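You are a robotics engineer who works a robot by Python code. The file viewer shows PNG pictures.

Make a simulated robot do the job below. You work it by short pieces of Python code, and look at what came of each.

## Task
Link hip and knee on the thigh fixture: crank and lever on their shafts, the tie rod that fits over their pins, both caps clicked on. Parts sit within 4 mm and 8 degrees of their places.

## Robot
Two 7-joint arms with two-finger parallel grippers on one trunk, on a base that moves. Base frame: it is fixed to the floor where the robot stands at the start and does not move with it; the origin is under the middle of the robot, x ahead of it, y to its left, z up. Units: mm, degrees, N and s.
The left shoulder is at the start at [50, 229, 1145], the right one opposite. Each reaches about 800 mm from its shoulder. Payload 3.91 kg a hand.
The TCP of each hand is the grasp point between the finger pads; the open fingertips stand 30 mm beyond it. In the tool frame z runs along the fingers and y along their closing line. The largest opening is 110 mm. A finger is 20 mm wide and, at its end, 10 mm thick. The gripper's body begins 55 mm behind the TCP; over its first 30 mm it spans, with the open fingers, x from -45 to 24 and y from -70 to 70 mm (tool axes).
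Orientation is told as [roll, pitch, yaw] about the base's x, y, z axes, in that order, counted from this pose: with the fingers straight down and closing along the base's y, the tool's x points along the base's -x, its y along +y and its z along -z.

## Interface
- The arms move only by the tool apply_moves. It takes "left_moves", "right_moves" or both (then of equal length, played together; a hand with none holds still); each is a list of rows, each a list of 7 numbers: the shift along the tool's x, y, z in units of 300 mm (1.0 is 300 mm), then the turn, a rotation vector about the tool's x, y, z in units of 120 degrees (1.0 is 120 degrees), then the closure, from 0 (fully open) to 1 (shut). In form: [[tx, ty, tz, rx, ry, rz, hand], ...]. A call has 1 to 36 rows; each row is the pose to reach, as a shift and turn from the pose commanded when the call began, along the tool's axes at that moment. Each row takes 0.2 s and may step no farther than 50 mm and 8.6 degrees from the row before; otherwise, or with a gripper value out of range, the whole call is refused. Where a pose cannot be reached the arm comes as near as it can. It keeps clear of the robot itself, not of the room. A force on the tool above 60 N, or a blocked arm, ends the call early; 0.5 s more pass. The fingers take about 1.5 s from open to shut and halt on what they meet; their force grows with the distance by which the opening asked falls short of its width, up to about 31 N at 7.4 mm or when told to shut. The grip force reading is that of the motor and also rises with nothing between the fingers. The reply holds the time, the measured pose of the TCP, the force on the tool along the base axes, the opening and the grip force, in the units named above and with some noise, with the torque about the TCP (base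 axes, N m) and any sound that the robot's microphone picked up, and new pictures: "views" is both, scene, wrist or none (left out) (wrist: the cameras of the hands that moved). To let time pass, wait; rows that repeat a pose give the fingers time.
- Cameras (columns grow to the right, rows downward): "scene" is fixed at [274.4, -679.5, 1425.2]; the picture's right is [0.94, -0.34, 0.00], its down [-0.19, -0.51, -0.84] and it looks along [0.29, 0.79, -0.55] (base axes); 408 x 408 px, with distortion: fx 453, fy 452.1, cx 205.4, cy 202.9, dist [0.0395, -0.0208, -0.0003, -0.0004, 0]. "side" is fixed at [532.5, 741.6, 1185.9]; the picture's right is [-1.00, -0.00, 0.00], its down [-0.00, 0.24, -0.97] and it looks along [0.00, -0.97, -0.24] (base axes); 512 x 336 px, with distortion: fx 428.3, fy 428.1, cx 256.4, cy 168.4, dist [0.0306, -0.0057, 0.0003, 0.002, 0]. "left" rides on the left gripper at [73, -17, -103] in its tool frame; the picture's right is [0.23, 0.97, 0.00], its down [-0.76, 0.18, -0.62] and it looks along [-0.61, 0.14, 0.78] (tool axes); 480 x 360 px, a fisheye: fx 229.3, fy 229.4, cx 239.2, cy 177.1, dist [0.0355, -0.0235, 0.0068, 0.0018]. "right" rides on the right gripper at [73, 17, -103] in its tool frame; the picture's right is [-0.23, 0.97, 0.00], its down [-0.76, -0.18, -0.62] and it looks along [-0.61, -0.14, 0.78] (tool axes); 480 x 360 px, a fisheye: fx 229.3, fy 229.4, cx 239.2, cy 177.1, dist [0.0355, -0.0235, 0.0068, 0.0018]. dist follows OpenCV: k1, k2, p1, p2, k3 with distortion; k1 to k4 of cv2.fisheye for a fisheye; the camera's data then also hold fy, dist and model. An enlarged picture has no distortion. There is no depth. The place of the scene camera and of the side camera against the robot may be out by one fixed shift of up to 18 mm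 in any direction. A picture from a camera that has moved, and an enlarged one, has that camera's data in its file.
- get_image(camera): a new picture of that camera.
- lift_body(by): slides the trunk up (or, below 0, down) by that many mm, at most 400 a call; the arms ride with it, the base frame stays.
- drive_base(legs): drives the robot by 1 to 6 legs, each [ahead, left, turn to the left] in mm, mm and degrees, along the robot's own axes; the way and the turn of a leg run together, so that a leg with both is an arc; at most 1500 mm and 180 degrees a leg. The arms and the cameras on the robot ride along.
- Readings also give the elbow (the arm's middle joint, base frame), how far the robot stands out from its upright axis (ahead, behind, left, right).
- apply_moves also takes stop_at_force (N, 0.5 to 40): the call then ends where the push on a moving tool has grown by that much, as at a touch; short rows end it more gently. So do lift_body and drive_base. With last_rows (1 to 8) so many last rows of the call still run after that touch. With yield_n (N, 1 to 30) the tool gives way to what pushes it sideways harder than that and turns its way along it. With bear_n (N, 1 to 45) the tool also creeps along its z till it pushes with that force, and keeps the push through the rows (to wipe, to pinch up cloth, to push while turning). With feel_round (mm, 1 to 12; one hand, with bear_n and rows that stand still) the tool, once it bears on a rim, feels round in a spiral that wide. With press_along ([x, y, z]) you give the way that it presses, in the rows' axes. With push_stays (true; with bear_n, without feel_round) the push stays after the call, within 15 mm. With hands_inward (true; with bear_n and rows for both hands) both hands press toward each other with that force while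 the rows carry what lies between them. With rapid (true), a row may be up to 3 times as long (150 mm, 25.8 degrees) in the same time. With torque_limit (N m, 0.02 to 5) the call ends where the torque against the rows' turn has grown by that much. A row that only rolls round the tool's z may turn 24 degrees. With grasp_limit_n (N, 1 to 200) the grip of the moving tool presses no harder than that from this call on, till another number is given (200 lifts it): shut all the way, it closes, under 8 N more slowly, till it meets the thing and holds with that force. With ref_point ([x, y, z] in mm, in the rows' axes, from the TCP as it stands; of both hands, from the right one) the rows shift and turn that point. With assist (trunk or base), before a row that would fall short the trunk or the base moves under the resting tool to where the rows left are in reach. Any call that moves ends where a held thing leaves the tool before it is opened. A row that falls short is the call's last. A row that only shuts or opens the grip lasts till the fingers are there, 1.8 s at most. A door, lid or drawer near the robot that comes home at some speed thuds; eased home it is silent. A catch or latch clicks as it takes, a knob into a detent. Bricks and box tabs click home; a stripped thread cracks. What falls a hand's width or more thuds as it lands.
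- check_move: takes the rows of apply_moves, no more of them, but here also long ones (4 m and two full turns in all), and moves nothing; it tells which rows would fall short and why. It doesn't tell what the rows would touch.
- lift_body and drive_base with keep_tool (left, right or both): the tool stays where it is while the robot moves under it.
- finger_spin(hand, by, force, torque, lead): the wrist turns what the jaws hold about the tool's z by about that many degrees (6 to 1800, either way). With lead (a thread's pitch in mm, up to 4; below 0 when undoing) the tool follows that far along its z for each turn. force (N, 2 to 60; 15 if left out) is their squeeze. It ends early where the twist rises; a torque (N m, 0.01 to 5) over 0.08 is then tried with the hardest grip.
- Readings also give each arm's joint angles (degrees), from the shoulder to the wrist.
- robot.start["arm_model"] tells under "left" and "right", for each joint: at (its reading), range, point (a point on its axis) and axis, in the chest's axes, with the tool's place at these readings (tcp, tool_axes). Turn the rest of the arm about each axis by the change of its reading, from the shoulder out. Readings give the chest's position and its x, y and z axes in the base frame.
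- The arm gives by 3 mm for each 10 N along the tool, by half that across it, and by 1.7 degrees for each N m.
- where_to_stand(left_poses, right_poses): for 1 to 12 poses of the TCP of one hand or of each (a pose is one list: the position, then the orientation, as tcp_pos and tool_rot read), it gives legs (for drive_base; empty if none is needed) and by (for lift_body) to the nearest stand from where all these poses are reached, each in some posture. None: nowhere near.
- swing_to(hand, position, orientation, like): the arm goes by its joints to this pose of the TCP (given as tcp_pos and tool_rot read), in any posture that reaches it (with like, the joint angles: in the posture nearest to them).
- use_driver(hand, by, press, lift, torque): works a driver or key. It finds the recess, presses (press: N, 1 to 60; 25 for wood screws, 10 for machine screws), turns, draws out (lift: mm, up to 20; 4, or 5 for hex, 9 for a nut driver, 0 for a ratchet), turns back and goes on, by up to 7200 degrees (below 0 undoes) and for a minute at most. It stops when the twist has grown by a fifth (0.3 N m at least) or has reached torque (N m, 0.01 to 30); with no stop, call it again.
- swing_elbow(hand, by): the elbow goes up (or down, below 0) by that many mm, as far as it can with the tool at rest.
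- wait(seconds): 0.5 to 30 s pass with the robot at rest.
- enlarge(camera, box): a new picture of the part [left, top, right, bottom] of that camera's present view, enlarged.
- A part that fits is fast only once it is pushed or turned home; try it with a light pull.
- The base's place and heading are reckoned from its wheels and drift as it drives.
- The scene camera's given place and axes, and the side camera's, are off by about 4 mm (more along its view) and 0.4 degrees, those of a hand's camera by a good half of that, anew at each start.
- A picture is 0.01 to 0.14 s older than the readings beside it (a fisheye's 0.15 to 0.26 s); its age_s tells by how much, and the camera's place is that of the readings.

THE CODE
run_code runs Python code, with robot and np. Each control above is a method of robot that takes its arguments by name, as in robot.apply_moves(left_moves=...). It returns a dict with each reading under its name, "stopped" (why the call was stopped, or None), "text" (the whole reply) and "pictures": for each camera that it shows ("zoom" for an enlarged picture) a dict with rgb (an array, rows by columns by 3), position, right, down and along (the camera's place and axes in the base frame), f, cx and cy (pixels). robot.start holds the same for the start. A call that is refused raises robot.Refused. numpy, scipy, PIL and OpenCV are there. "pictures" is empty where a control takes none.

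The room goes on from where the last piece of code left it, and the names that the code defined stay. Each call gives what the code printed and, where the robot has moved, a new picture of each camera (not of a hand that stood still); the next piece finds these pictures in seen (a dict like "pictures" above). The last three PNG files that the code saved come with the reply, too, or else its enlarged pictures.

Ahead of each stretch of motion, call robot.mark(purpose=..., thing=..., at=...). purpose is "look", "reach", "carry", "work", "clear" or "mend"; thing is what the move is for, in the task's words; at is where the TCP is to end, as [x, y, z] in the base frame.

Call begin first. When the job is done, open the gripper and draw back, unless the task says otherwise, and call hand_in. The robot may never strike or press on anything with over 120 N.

Request:
begin()

```text
The code runs in /workdir/runs/start0.
time: 0.0
left_tcp_pos: [403.1, 103.2, 1123.6]
left_tool_rot: [0.1, 0.0, 0.0]
left_force: [-0.3, -0.1, 0.8]
left_wrist_torque: [0.02, 0.02, -0.02]
left_gripper_width: 110.2
left_gripper_force: 0.1
left_joint angles: [104.5, 31.3, -76.4, 102.9, -72.5, 107.3, -104.3]
left_elbow: [316.5, 372.7, 1218.3]
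right_tcp_pos: [386.3, -285.5, 1190.8]
right_tool_rot: [0.1, 0.0, -0.1]
right_force: [0.6, -0.6, 0.1]
right_wrist_torque: [0.04, -0.02, 0.0]
right_gripper_width: 110.1
right_gripper_force: 0.1
right_joint angles: [-16.9, 134.5, 36.9, 102.1, -46.1, 91.9, -145.8]
right_elbow: [131.0, -441.6, 1357.9]
trunk travel left (down, up): [-365.0, 138.0]
robot x, y, heading: [-1.3, -2.3, -0.1]
stands out: [449.0, 295.0, 437.0, 516.0]
chest position: [-0.5, 0.8, 1145.2]
chest axes: [[1.0, 0.0, 0.0], [0.0, 1.0, 0.0], [0.0, 0.0, 1.0]]
at 0 s; pictures: scene, right, left, side
```

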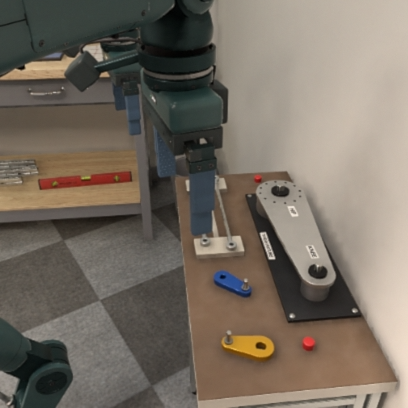

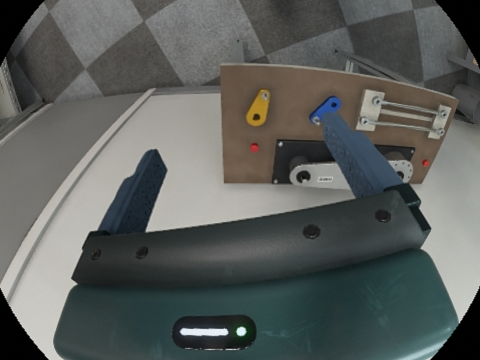

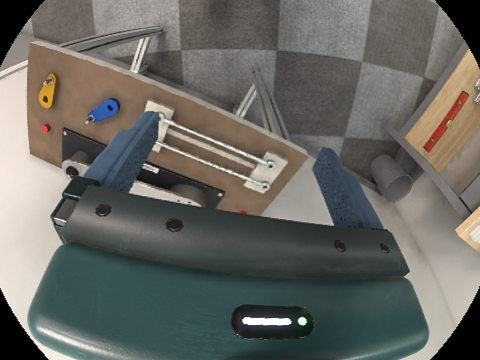

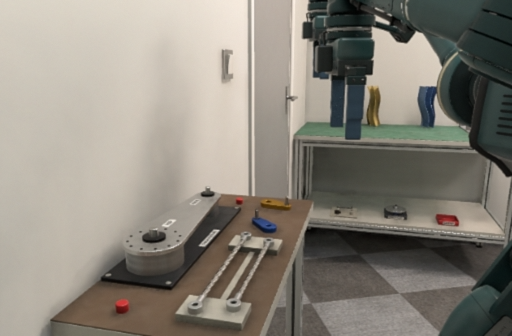

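```python
from PIL import Image
import cv2
print(robot.start.keys())
print(robot.start['arm_model'])
for k,v in robot.start['pictures'].items():
    print(k,{a:b for a,b in v.items() if a!='rgb'})
Z={}
def zoom(name,cam,box,save=True):
    r=robot.enlarge(camera=cam,box=box)
    p=r['pictures']['zoom']; Z[name]=p
    print(name,p['rgb'].shape,{a:b for a,b in p.items() if a!='rgb'})
    if save: Image.fromarray(p['rgb']).save(name+'.png')
    return p
zoom('s_all','scene',[170,160,408,398])
zoom('d_all','side',[90,170,320,336])
zoom('r_all','right',[220,50,460,200])
```

```text
dict_keys(['stopped', 'text', 'time', 'left_tcp_pos', 'left_tool_rot', 'left_force', 'left_wrist_torque', 'left_gripper_width', 'left_gripper_force', 'left_joint angles', 'left_elbow', 'right_tcp_pos', 'right_tool_rot', 'right_force', 'right_wrist_torque', 'right_gripper_width', 'right_gripper_force', 'right_joint angles', 'right_elbow', 'trunk travel left (down, up)', 'robot x, y, heading', 'stands out', 'chest position', 'chest axes', 'pictures', 'arm_model'])
{'left': {'at': [104.49, 31.35, -76.42, 102.86, -72.5, 107.28, -104.27], 'range': [[-66.0, 170.0], [-23.0, 147.0], [-147.0, 147.0], [2.0, 144.0], [-164.0, 164.0], [-115.0, 115.0], [-172.0, 172.0]], 'point': [[50.0, 164.6, 0.0], [50.0, 229.0, 0.0], [126.9, 277.4, 19.9], [314.9, 373.7, 73.3], [355.6, 291.3, 107.6], [403.8, 102.6, 168.3], [403.8, 102.6, 113.3]], 'axis': [[0.0, -1.0, 0.0], [-0.2502, 0.0, 0.9682], [-0.8269, -0.5203, -0.2136], [0.3614, -0.2005, -0.9106], [-0.2361, 0.9251, -0.2974], [0.969, 0.2472, 0.0], [0.0, 0.0003, 1.0]], 'slides': [False, False, False, False, False, False, False], 'tcp': [403.8, 102.5, -21.7], 'tool_axes': [[-1.0, -0.0008, 0.0], [-0.0008, 1.0, -0.0003], [0.0, -0.0003, -1.0]]}, 'right': {'at': [-16.87, 134.55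, 36.88, 102.11, -46.06, 91.85, -145.84], 'range': [[-66.0, 170.0], [-23.0, 147.0], [-147.0, 147.0], [2.0, 144.0], [-164.0, 164.0], [-115.0, 115.0], [-172.0, 172.0]], 'point': [[50.0, -164.6, 0.0], [50.0, -229.0, 0.0], [68.9, -295.3, 62.4], [130.9, -441.5, 211.6], [218.0, -399.8, 228.6], [386.8, -285.3, 235.2], [386.8, -285.3, 180.2]], 'axis': [[0.0, -1.0, 0.0], [-0.957, 0.0, 0.2902], [0.2036, -0.7127, 0.6713], [-0.4089, 0.5611, 0.7197], [0.8271, 0.5611, 0.0324], [-0.5614, 0.8275, 0.0], [0.0001, 0.0, -1.0]], 'slides': [False, False, False, False, False, False, False], 'tcp': [386.8, -285.3, 45.2], 'tool_axes': [[-1.0, 0.0002, -0.0001], [0.0002, 1.0, 0.0], [0.0001, 0.0, -1.0]]}}
scene {'position': array([ 274.4, -679.5, 1425.2]), 'right': array([ 0.9402, -0.3405,  0.    ]), 'down': array([-0.186 , -0.5135, -0.8377]), 'along': array([ 0.2853,  0.7876, -0.5461]), 'f': 453.0, 'cx': 205.4, 'cy': 202.9, 'fy': 452.1, 'dist': array([ 0.0395, -0.0208, -0.0003, -0.0004,  0.    ]), 'model': 'radial', 'age_s': 0.038}
right {'position': array([ 312.9, -268.9, 1292.8]), 'right': array([2.276e-01, 9.738e-01, 3.000e-04]), 'down': array([ 0.7617, -0.1782,  0.6229]), 'along': array([ 0.6066, -0.1416, -0.7823]), 'f': 229.3, 'cx': 239.2, 'cy': 177.1, 'fy': 229.4, 'dist': array([ 0.0355, -0.0235,  0.0068,  0.0018]), 'model': 'fisheye', 'age_s': 0.2}
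left {'position': array([ 331.3,   86.3, 1227.3]), 'right': array([-2.281e-01,  9.737e-01, -6.000e-04]), 'down': array([0.762 , 0.1789, 0.6224]), 'along': array([ 0.6061,  0.1415, -0.7827]), 'f': 229.3, 'cx': 239.2, 'cy': 177.1, 'fy': 229.4, 'dist': array([ 0.0355, -0.0235,  0.0068,  0.0018]), 'model': 'fisheye', 'age_s': 0.259}
side {'position': array([ 532.5,  741.6, 1185.9]), 'right': array([-1.   , -0.004,  0.   ]), 'down': array([-0.001 ,  0.2366, -0.9716]), 'along': array([ 0.0039, -0.9716, -0.2366]), 'f': 428.3, 'cx': 256.4, 'cy': 168.4, 'fy': 428.1, 'dist': array([ 0.0306, -0.0057,  0.0003,  0.002 ,  0.    ]), 'model': 'radial', 'age_s': 0.028}
s_all (408, 408, 3) {'position': array([ 274.4, -679.5, 1425.2]), 'right': array([ 0.9402, -0.3405,  0.    ]), 'down': array([-0.186 , -0.5135, -0.8377]), 'along': array([ 0.2853,  0.7876, -0.5461]), 'f': 779.2, 'cx': 61.3, 'cy': 73.8, 'age_s': 0.038}
d_all (333, 512, 3) {'position': array([ 532.5,  741.6, 1185.9]), 'right': array([-1.   , -0.004,  0.   ]), 'down': array([-0.001 ,  0.2366, -0.9716]), 'along': array([ 0.0039, -0.9716, -0.2366]), 'f': 862.1, 'cx': 359.1, 'cy': -3.2, 'age_s': 0.028}
r_all (480, 480, 3) {'position': array([ 312.9, -268.9, 1292.8]), 'right': array([2.276e-01, 9.738e-01, 3.000e-04]), 'down': array([ 0.7617, -0.1782,  0.6229]), 'along': array([ 0.6066, -0.1416, -0.7823]), 'f': 276.7, 'cx': 25.5, 'cy': 350.5, 'age_s': 0.2}
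at 0 s; pictures: s_all.png, d_all.png, r_all.png
```

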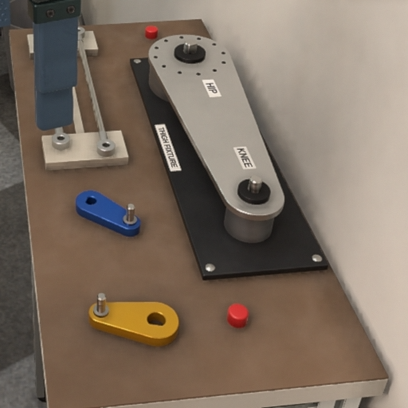

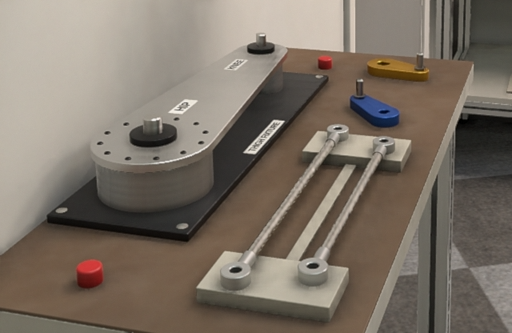

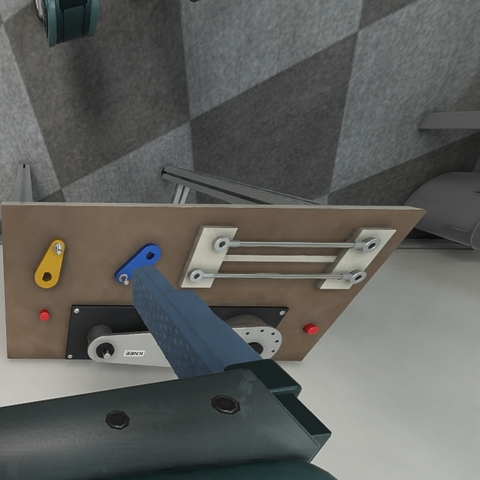

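```python
def montage(names,fn,sc=1.0,cols=3):
    ims=[Image.fromarray(Z[n]['rgb']) for n in names]
    ims=[i.resize((int(i.width*sc),int(i.height*sc)),Image.LANCZOS) for i in ims]
    w=max(i.width for i in ims);h=max(i.height for i in ims)
    rows=(len(ims)+cols-1)//cols
    M=Image.new('RGB',(w*min(cols,len(ims)),h*rows))
    for k,i in enumerate(ims): M.paste(i,((k%cols)*w,(k//cols)*h))
    M.save(fn)
zoom('s_blue','scene',[205,255,261,311],False)
zoom('s_yel','scene',[215,313,281,379],False)
zoom('s_hip','scene',[252,163,308,219],False)
zoom('s_knee','scene',[290,245,346,301],False)
montage(['s_blue','s_yel','s_hip','s_knee'],'m1.png',1.5,2)
zoom('d_blue','side',[235,190,305,236],False)
zoom('d_hip','side',[120,212,190,258],False)
zoom('d_knee','side',[180,172,250,218],False)
zoom('d_rod','side',[175,280,255,332],False)
montage(['d_blue','d_hip','d_knee','d_rod'],'m2.png',1.5,2)
zoom('r_blue','right',[300,85,350,135],False)
zoom('r_yel','right',[235,83,285,133],False)
zoom('r_knee','right',[280,150,330,200],False)
zoom('r_rod','right',[355,75,455,155],False)
montage(['r_blue','r_yel','r_knee','r_rod'],'m3.png',1.3,2)
```

```text
s_blue (408, 408, 3) {'position': array([ 274.4, -679.5, 1425.2]), 'right': array([ 0.9402, -0.3405,  0.    ]), 'down': array([-0.186 , -0.5135, -0.8377]), 'along': array([ 0.2853,  0.7876, -0.5461]), 'f': 3304.1, 'cx': 2.8, 'cy': -380.4, 'age_s': 0.038}
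s_yel (408, 408, 3) {'position': array([ 274.4, -679.5, 1425.2]), 'right': array([ 0.9402, -0.3405,  0.    ]), 'down': array([-0.186 , -0.5135, -0.8377]), 'along': array([ 0.2853,  0.7876, -0.5461]), 'f': 2810.1, 'cx': -59.6, 'cy': -681.8, 'age_s': 0.038}
s_hip (408, 408, 3) {'position': array([ 274.4, -679.5, 1425.2]), 'right': array([ 0.9402, -0.3405,  0.    ]), 'down': array([-0.186 , -0.5135, -0.8377]), 'along': array([ 0.2853,  0.7876, -0.5461]), 'f': 3294.6, 'cx': -338.1, 'cy': 290.7, 'age_s': 0.038}
s_knee (408, 408, 3) {'position': array([ 274.4, -679.5, 1425.2]), 'right': array([ 0.9402, -0.3405,  0.    ]), 'down': array([-0.186 , -0.5135, -0.8377]), 'along': array([ 0.2853,  0.7876, -0.5461]), 'f': 3304.1, 'cx': -614.7, 'cy': -307.0, 'age_s': 0.038}
d_blue (333, 512, 3) {'position': array([ 532.5,  741.6, 1185.9]), 'right': array([-1.   , -0.004,  0.   ]), 'down': array([-0.001 ,  0.2366, -0.9716]), 'along': array([ 0.0039, -0.9716, -0.2366]), 'f': 3100.6, 'cx': 157.7, 'cy': -156.5, 'age_s': 0.028}
d_hip (333, 512, 3) {'position': array([ 532.5,  741.6, 1185.9]), 'right': array([-1.   , -0.004,  0.   ]), 'down': array([-0.001 ,  0.2366, -0.9716]), 'along': array([ 0.0039, -0.9716, -0.2366]), 'f': 3100.6, 'cx': 989.2, 'cy': -315.3, 'age_s': 0.028}
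d_knee (333, 512, 3) {'position': array([ 532.5,  741.6, 1185.9]), 'right': array([-1.   , -0.004,  0.   ]), 'down': array([-0.001 ,  0.2366, -0.9716]), 'along': array([ 0.0039, -0.9716, -0.2366]), 'f': 3095.2, 'cx': 555.1, 'cy': -25.9, 'age_s': 0.028}
d_rod (333, 512, 3) {'position': array([ 532.5,  741.6, 1185.9]), 'right': array([-1.   , -0.004,  0.   ]), 'down': array([-0.001 ,  0.2366, -0.9716]), 'along': array([ 0.0039, -0.9716, -0.2366]), 'f': 2747.9, 'cx': 521.3, 'cy': -713.6, 'age_s': 0.028}
r_blue (480, 480, 3) {'position': array([ 312.9, -268.9, 1292.8]), 'right': array([2.276e-01, 9.738e-01, 3.000e-04]), 'down': array([ 0.7617, -0.1782,  0.6229]), 'along': array([ 0.6066, -0.1416, -0.7823]), 'f': 1730.0, 'cx': -473.5, 'cy': 799.7, 'age_s': 0.2}
r_yel (480, 480, 3) {'position': array([ 312.9, -268.9, 1292.8]), 'right': array([2.276e-01, 9.738e-01, 3.000e-04]), 'down': array([ 0.7617, -0.1782,  0.6229]), 'along': array([ 0.6066, -0.1416, -0.7823]), 'f': 1790.6, 'cx': 66.1, 'cy': 805.9, 'age_s': 0.2}
r_knee (480, 480, 3) {'position': array([ 312.9, -268.9, 1292.8]), 'right': array([2.276e-01, 9.738e-01, 3.000e-04]), 'down': array([ 0.7617, -0.1782,  0.6229]), 'along': array([ 0.6066, -0.1416, -0.7823]), 'f': 1790.6, 'cx': -295.1, 'cy': 257.1, 'age_s': 0.2}
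r_rod (480, 480, 3) {'position': array([ 312.9, -268.9, 1292.8]), 'right': array([2.276e-01, 9.738e-01, 3.000e-04]), 'down': array([ 0.7617, -0.1782,  0.6229]), 'along': array([ 0.6066, -0.1416, -0.7823]), 'f': 521.6, 'cx': -286.8, 'cy': 448.4, 'age_s': 0.2}
at 0 s; pictures: m1.png, m2.png, m3.png
```

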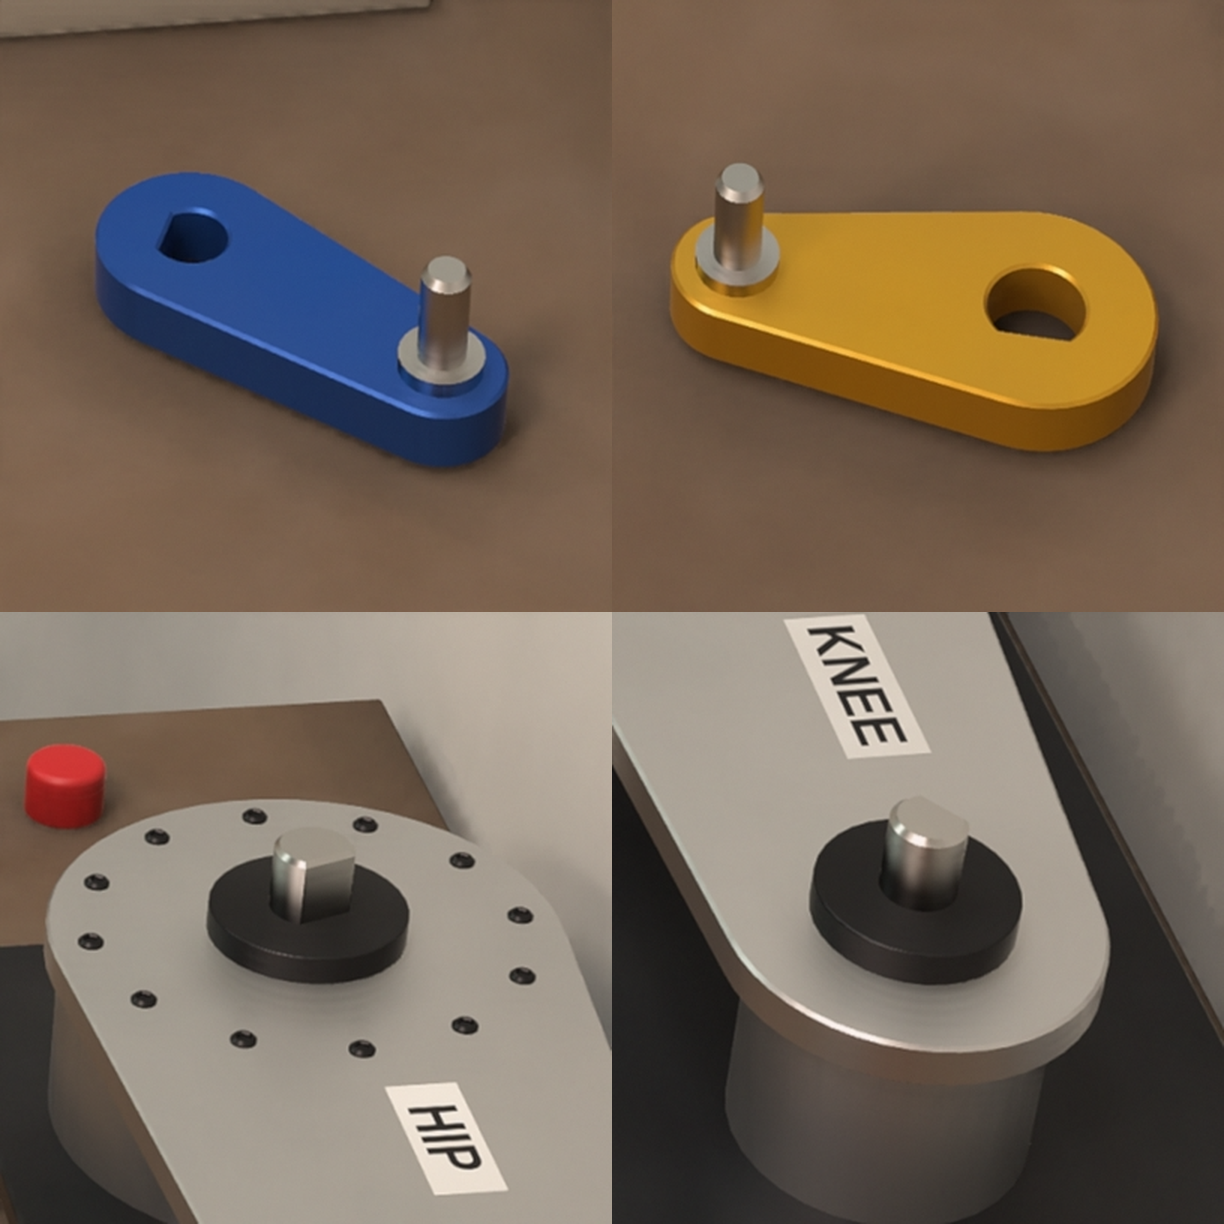

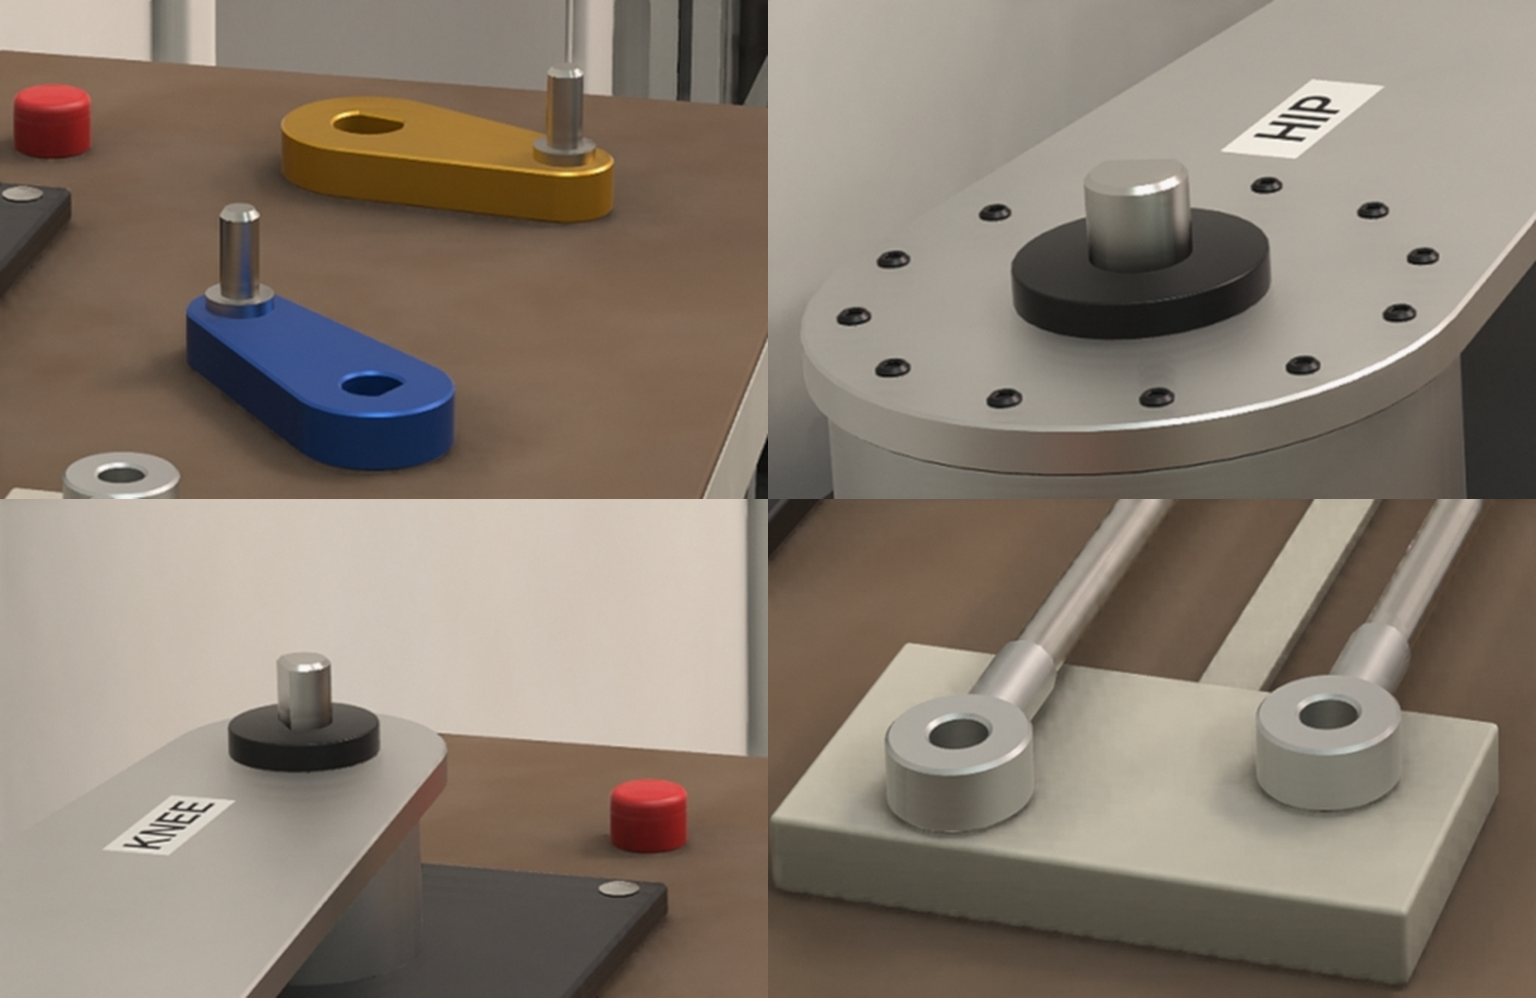

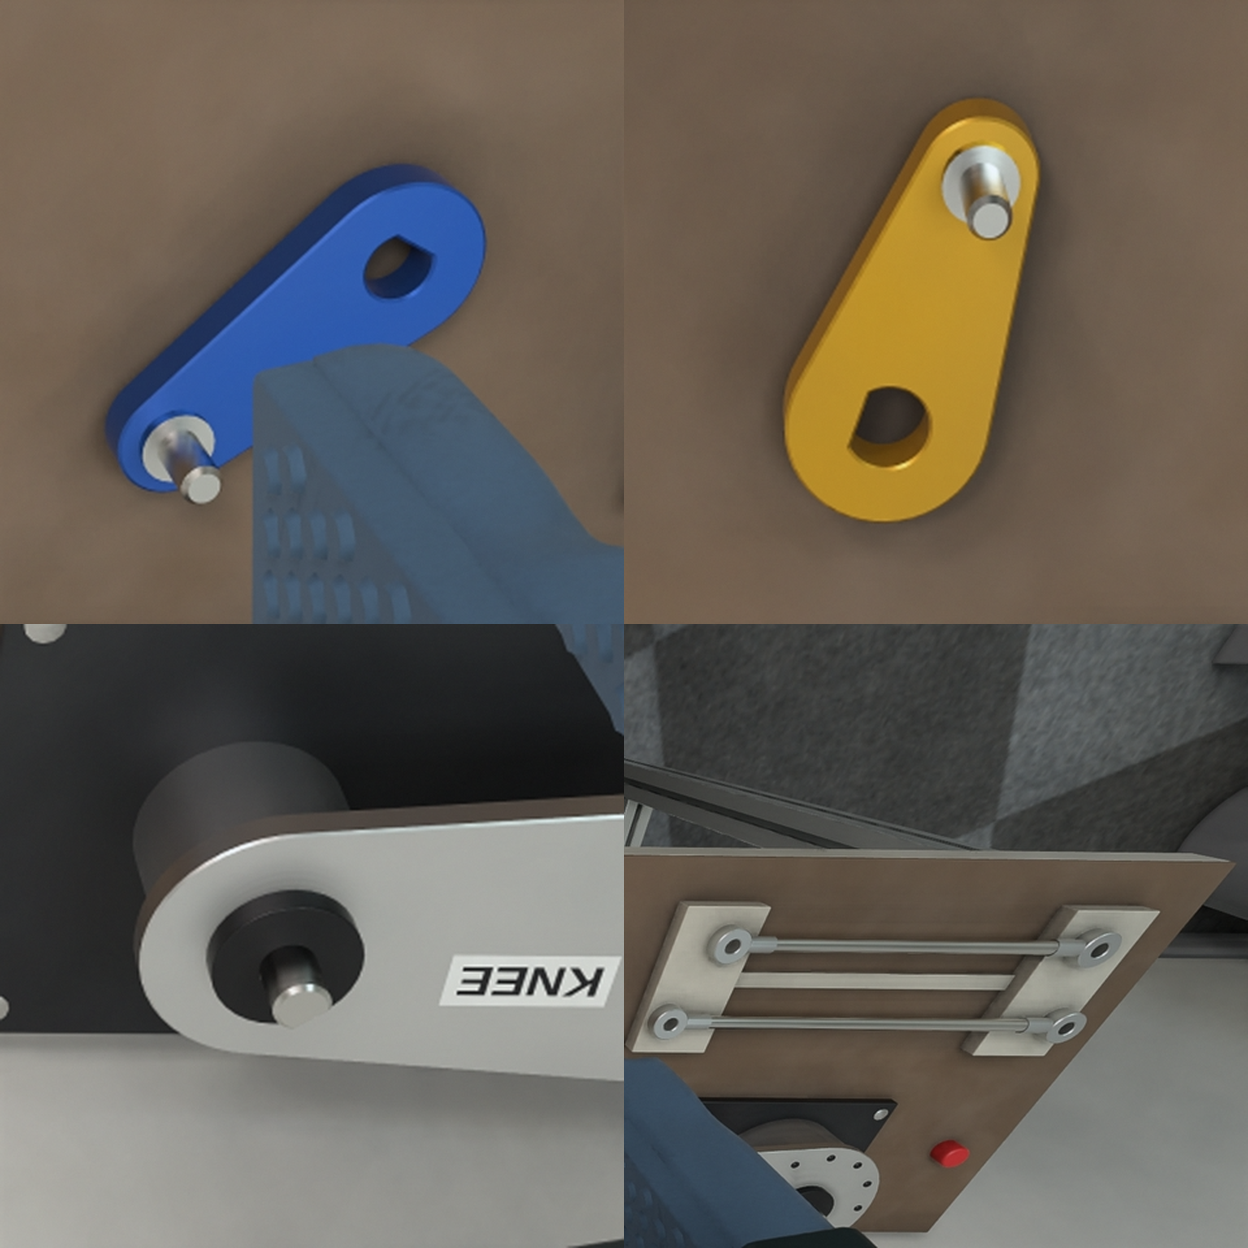

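```python
from scipy.spatial.transform import Rotation as Rot
from scipy.optimize import least_squares
from PIL import ImageDraw
np.set_printoptions(precision=2,suppress=True,linewidth=160)
def axes(p):
    A=np.array([p['right'],p['down'],p['along']],float)
    U,_,Vt=np.linalg.svd(A); return U@Vt
def ray(p,u,v):
    d=np.array([(u-p['cx'])/p['f'],(v-p['cy'])/p['f'],1.0])@axes(p)
    return np.array(p['position'],float),d/np.linalg.norm(d)
def proj(p,X):
    X=np.atleast_2d(np.array(X,float)); c=(X-p['position'])@axes(p).T
    x=c[:,0]/c[:,2];y=c[:,1]/c[:,2]
    m=p.get('model')
    if m=='fisheye':
        r=np.hypot(x,y);th=np.arctan2(np.hypot(c[:,0],c[:,1]),c[:,2]);k=p['dist']
        td=th*(1+k[0]*th**2+k[1]*th**4+k[2]*th**6+k[3]*th**8);x=x*td/r;y=y*td/r
    elif m=='radial':
        k=p['dist'];r2=x*x+y*y;s=1+k[0]*r2+k[1]*r2**2+k[4]*r2**3
        x,y=x*s+2*k[2]*x*y+k[3]*(r2+2*x*x),y*s+k[2]*(r2+2*y*y)+2*k[3]*x*y
    return np.c_[p['cx']+p['f']*x,p['cy']+p.get('fy',p['f'])*y]
def tri(obs):
    A=np.zeros((3,3));b=np.zeros(3);R=[]
    for p,u,v in obs:
        o,d=ray(p,u,v);M=np.eye(3)-np.outer(d,d);A+=M;b+=M@o;R.append((o,M))
    X=np.linalg.solve(A,b)
    return X,[M@(o-X) for o,M in R]
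def onz(p,u,v,z):
    o,d=ray(p,u,v);return o+d*(z-o[2])/d[2]
print(tri([(Z['s_blue'],446/1.5,272/1.5),(Z['d_blue'],240/1.5,208/1.5),(Z['r_blue'],203/1.3,487/1.3)]))
print(tri([(Z['s_yel'],128/1.5,177/1.5),(Z['d_blue'],565/1.5,66/1.5),(Z['r_yel'],365/1.3,219/1.3)]))
print(tri([(Z['s_knee'],317/1.5,209/1.5),(Z['d_knee'],304/1.5,160/1.5),(Z['r_knee'],303/1.3,383/1.3)]))
print('fixed only')
print(tri([(Z['s_blue'],446/1.5,272/1.5),(Z['d_blue'],240/1.5,208/1.5)]))
print(tri([(Z['s_yel'],128/1.5,177/1.5),(Z['d_blue'],565/1.5,66/1.5)]))
print(tri([(Z['s_knee'],317/1.5,209/1.5),(Z['d_knee'],304/1.5,160/1.5)]))
print(tri([(Z['s_hip'],314/1.5,238/1.5),(Z['d_hip'],368/1.5,171/1.5)]))
print('holes',tri([(Z['s_blue'],192/1.5,235/1.5),(Z['d_blue'],373/1.5,383/1.5)]))
print(tri([(Z['s_yel'],424/1.5,306/1.5),(Z['d_blue'],367/1.5,122/1.5)]))
```

```text
(array([ 537.5 , -152.3 ,  878.21]), [array([3.35, 1.77, 3.36]), array([-2.12,  0.7 , -2.03]), array([-1.22, -2.47, -1.33])])
(array([ 465.1 , -249.63,  878.31]), [array([3.88, 2.41, 3.31]), array([-1.75,  0.88, -2.41]), array([-2.13, -3.29, -0.9 ])])
(array([ 650.11, -197.24,  917.48]), [array([2.83, 1.7 , 3.76]), array([-2.68,  0.6 , -3.2 ]), array([-0.15, -2.3 , -0.56])])
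fixed only
(array([ 538.55, -148.39,  878.6 ]), [array([ 3.18, -0.4 ,  1.17]), array([-3.18,  0.4 , -1.17])])
(array([ 466.82, -244.58,  878.11]), [array([ 3.14, -0.46,  0.76]), array([-3.14,  0.46, -0.76])])
(array([ 650.53, -193.94,  917.49]), [array([ 3.46, -0.26,  2.35]), array([-3.46,  0.26, -2.35])])
(array([712.74,  59.79, 918.67]), [array([ 3.15, -0.17,  2.5 ]), array([-3.15,  0.17, -2.5 ])])
holes (array([ 512.63, -105.05,  857.73]), [array([ 3.14, -0.44,  0.9 ]), array([-3.14,  0.44, -0.9 ])])
(array([ 510.02, -270.06,  857.  ]), [array([ 3.21, -0.42,  1.05]), array([-3.21,  0.42, -1.05])])
at 0 s; pictures: none, as the robot has not moved
```

```python
CAM=dict(robot.start['pictures'])
P0={}
def t2(s,d): return tri([(Z['s_all'],*s),(Z['d_all'],*d)])[0]
P0['capA']=t2((238,311),(324.5,59))
P0['capB']=t2((152,29),(89,267))
P0['L1']=t2((106,146),(337,129))
P0['S1']=t2((60,139),(384,142))
P0['L2']=onz(Z['d_all'],236,270,P0['L1'][2]-1)
P0['S2']=onz(Z['d_all'],313,265,P0['L1'][2]-1)
P0['sc1']=t2((210,267),(320,76))
P0['sc3']=t2((138,61),(182,226))
P0['bpin']=np.array([537.5,-150,878.3]);P0['ypin']=np.array([466,-247,878.3])
P0['knee']=np.array([650,-195,917.5]);P0['hip']=np.array([712.7,59,918])
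for k,v in P0.items(): print(k,v)
def zoomat(name,cam,X,half=None,pics=None,mm=None):
    p=(pics or CAM)[cam];u,v=proj(p,X)[0]
    H,W=p['rgb'].shape[:2]
    if mm is not None:
        half=mm*p['f']/np.linalg.norm(np.array(X)-p['position'])
    hx=half;hy=half
    if cam=='side': hx=half*512/333
    box=[int(round(u-hx)),int(round(v-hy)),int(round(u+hx)),int(round(v+hy))]
    box=[max(box[0],0),max(box[1],0),min(box[2],W),min(box[3],H)]
    r=robot.enlarge(camera=cam,box=box)
    q=r['pictures']['zoom'];q['cam']=cam;Z[name]=q
    return q
for cam in ['scene','side','right','left']:
    for k,X in P0.items():
        try:
            q=zoomat(cam+'_'+k,cam,X,mm=32)
        except Exception as e:
            print(cam,k,e)
    print(cam,q['f'],q['rgb'].shape)
for cam in ['scene','side','right']:
    montage([cam+'_'+k for k in P0 if cam+'_'+k in Z],cam+'.png',0.8,4)
```

```text
capA [ 583.37 -287.32  857.03]
capB [728.24 198.26 860.59]
L1 [559.53 -35.22 866.73]
S1 [514.83  -4.15 866.39]
L2 [618.57 214.73 865.73]
S2 [566.4  208.19 865.73]
sc1 [ 586.54 -229.79  854.5 ]
sc3 [676.28 132.68 856.27]
bpin [ 537.5 -150.   878.3]
ypin [ 466.  -247.   878.3]
knee [ 650.  -195.   917.5]
hip [712.7  59.  918. ]
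scene 6369.6 (408, 408, 3)
side 3845.3 (333, 512, 3)
right 1790.6 (480, 480, 3)
left 1790.6 (480, 480, 3)
at 0 s; pictures: scene.png, side.png, right.png
```

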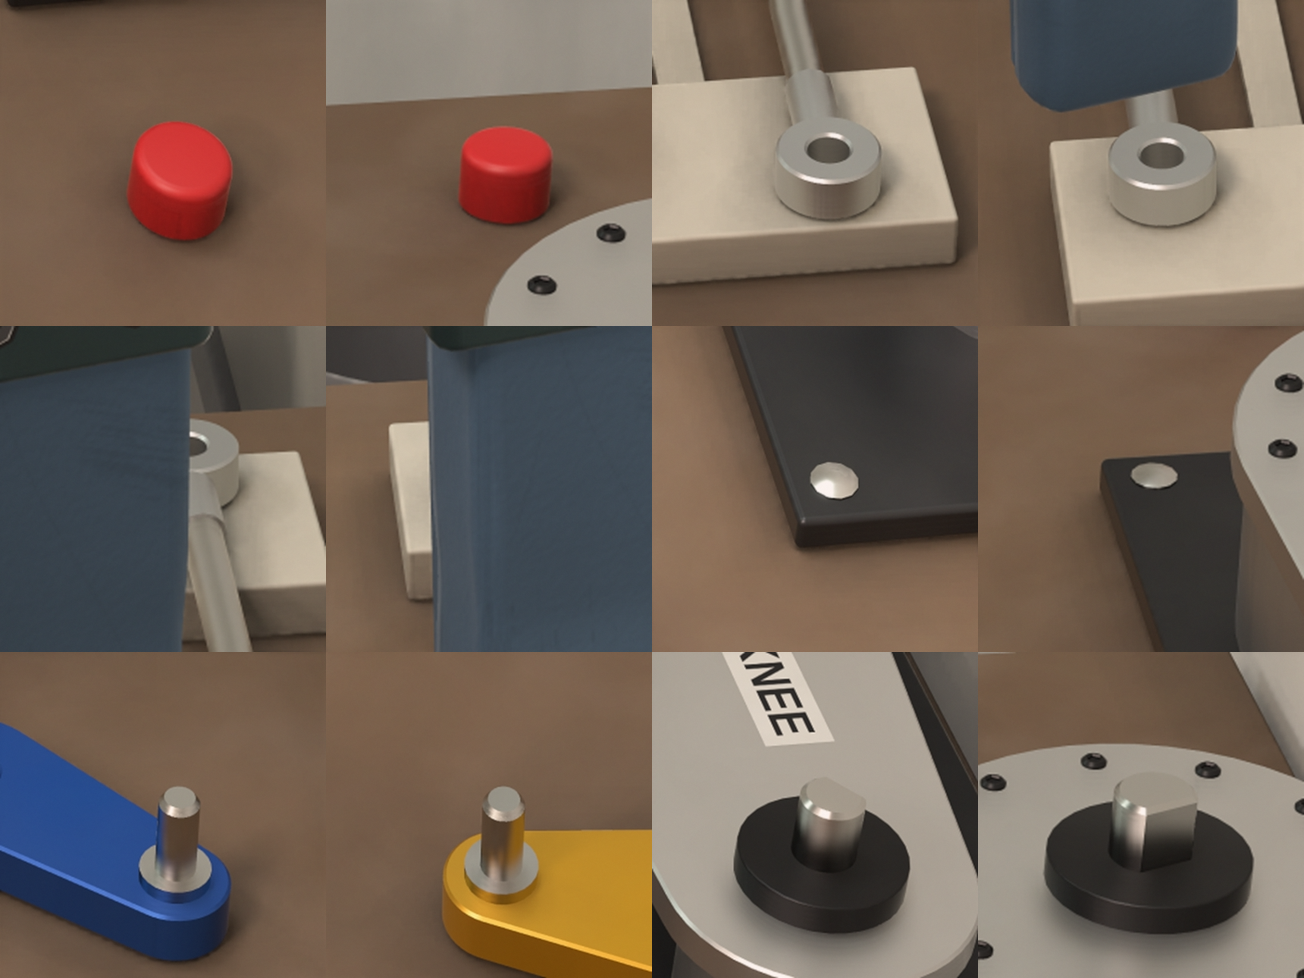

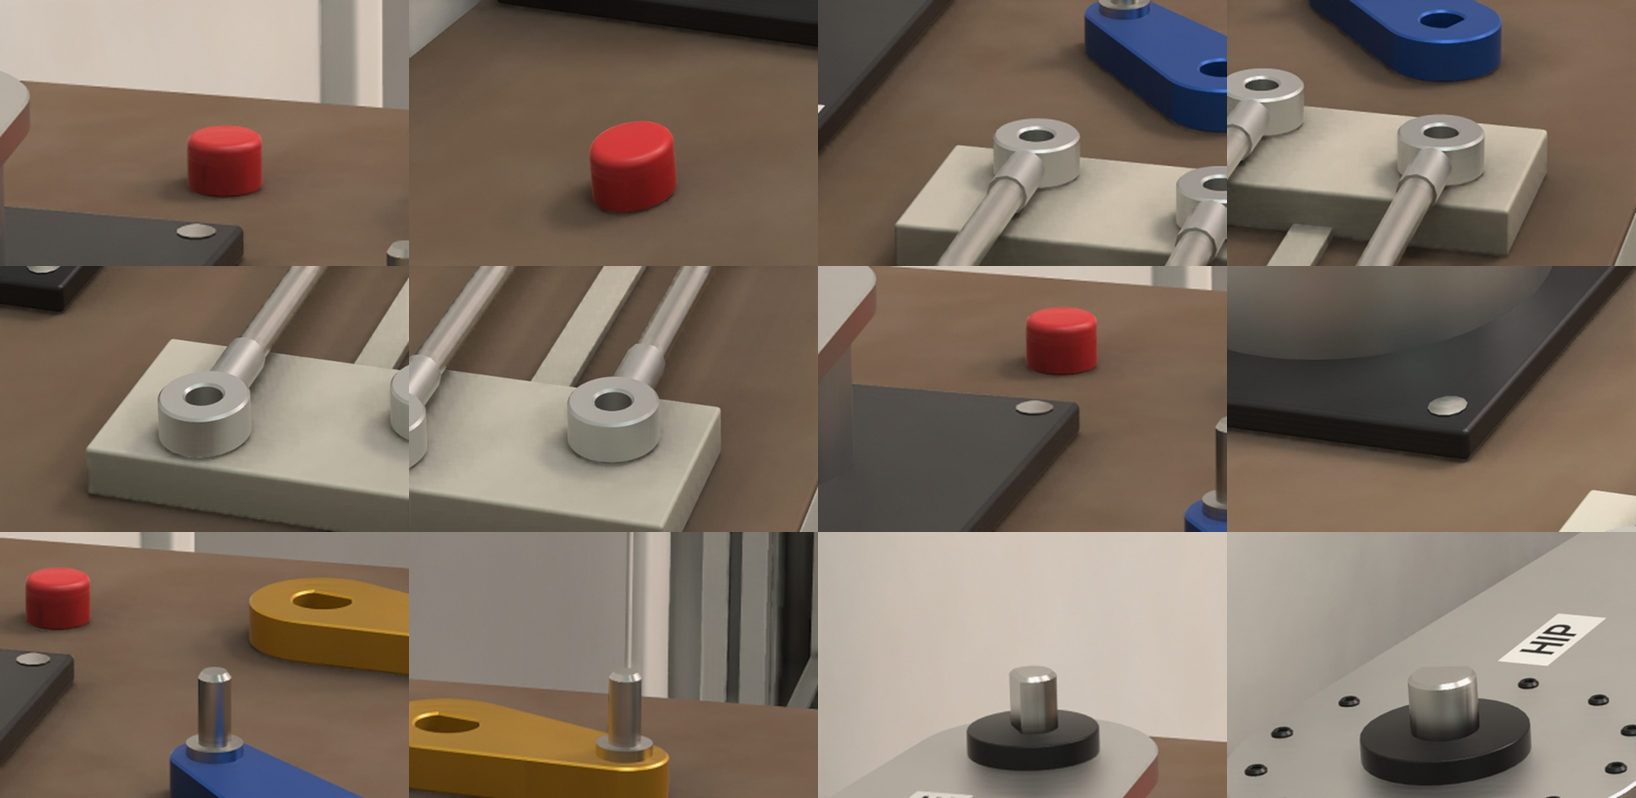

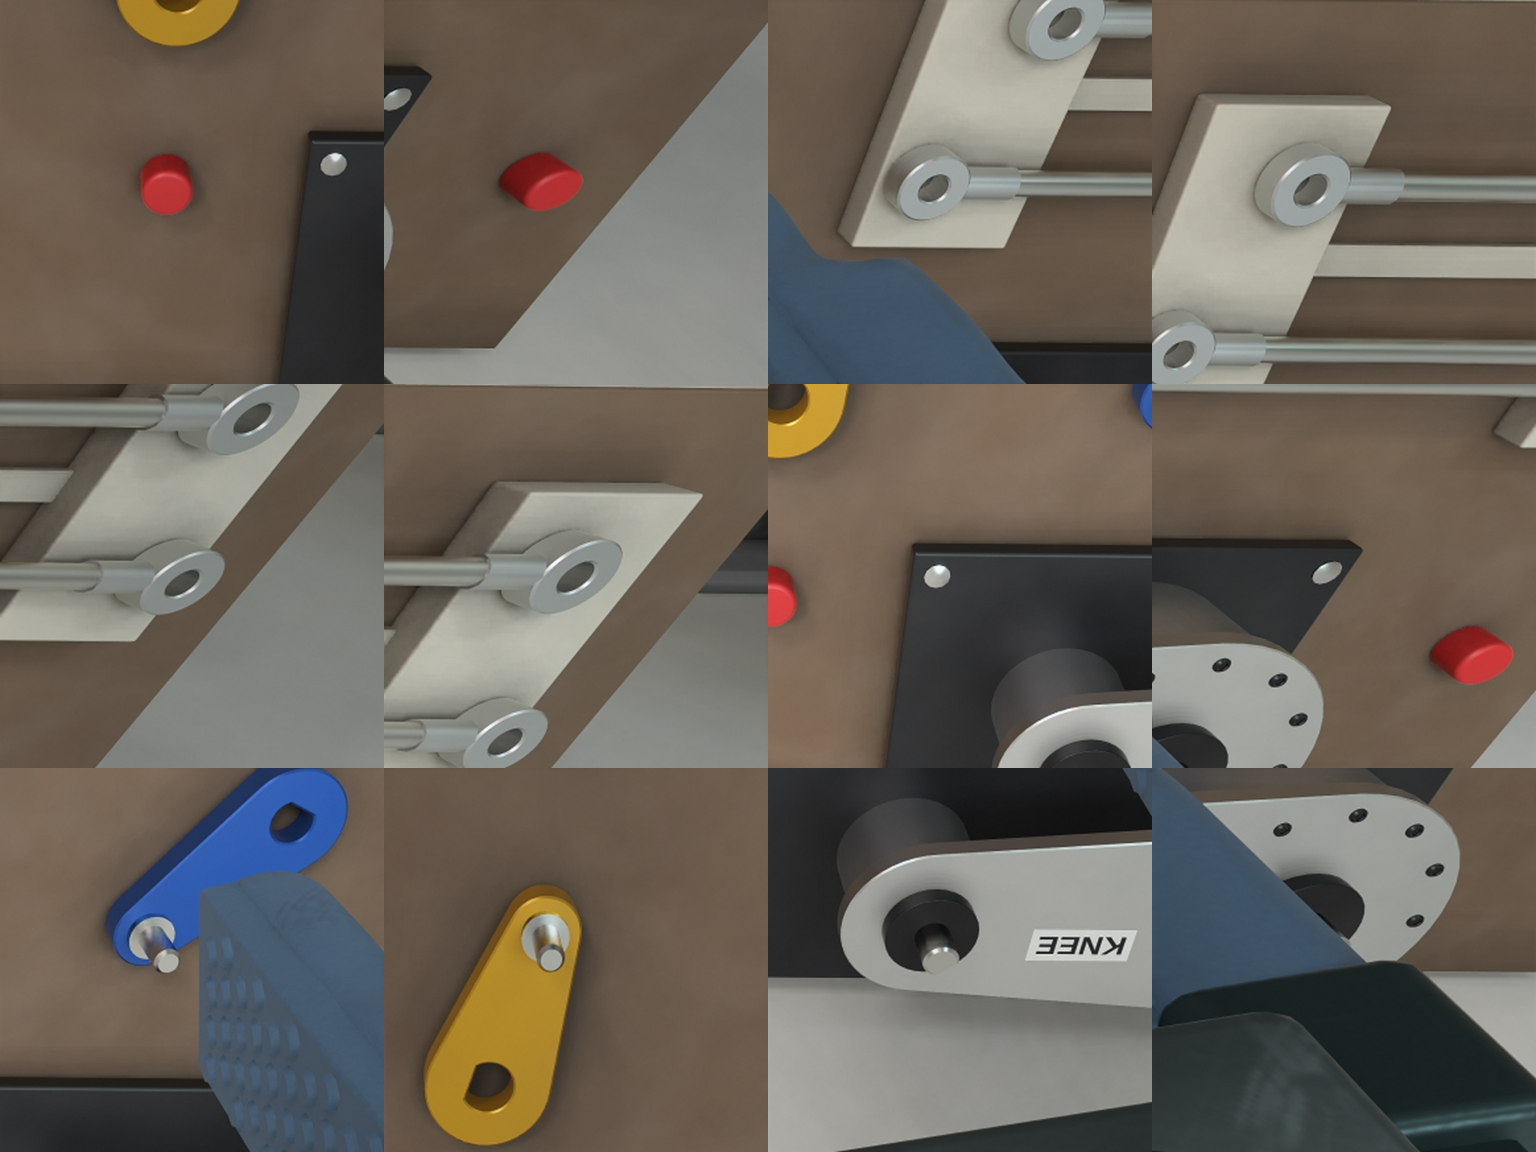

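```python
montage(['left_'+k for k in P0],'left.png',0.8,4)
print(robot.start['text'])
print(Z['left_capA'].keys(), Z['left_capA']['position'],Z['left_capB']['position'],Z['right_capA']['position'],Z['right_capB']['position'])
r=robot.get_image(camera='right');print(r.keys());print(r['text'])
```

```text
time: 0.0
left_tcp_pos: [403.1, 103.2, 1123.6]
left_tool_rot: [0.1, 0.0, 0.0]
left_force: [-0.3, -0.1, 0.8]
left_wrist_torque: [0.02, 0.02, -0.02]
left_gripper_width: 110.2
left_gripper_force: 0.1
left_joint angles: [104.5, 31.3, -76.4, 102.9, -72.5, 107.3, -104.3]
left_elbow: [316.5, 372.7, 1218.3]
right_tcp_pos: [386.3, -285.5, 1190.8]
right_tool_rot: [0.1, 0.0, -0.1]
right_force: [0.6, -0.6, 0.1]
right_wrist_torque: [0.04, -0.02, 0.0]
right_gripper_width: 110.1
right_gripper_force: 0.1
right_joint angles: [-16.9, 134.5, 36.9, 102.1, -46.1, 91.9, -145.8]
right_elbow: [131.0, -441.6, 1357.9]
trunk travel left (down, up): [-365.0, 138.0]
robot x, y, heading: [-1.3, -2.3, -0.1]
stands out: [449.0, 295.0, 437.0, 516.0]
chest position: [-0.5, 0.8, 1145.2]
chest axes: [[1.0, 0.0, 0.0], [0.0, 1.0, 0.0], [0.0, 0.0, 1.0]]
dict_keys(['position', 'right', 'down', 'along', 'f', 'cx', 'cy', 'age_s', 'rgb', 'cam']) [ 331.3   86.3 1227.3] [ 331.3   86.3 1227.3] [ 312.9 -268.9 1292.8] [ 312.9 -268.9 1292.8]
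dict_keys(['stopped', 'text', 'taken', 'pictures'])
taken
at 0 s; pictures: left.png
```

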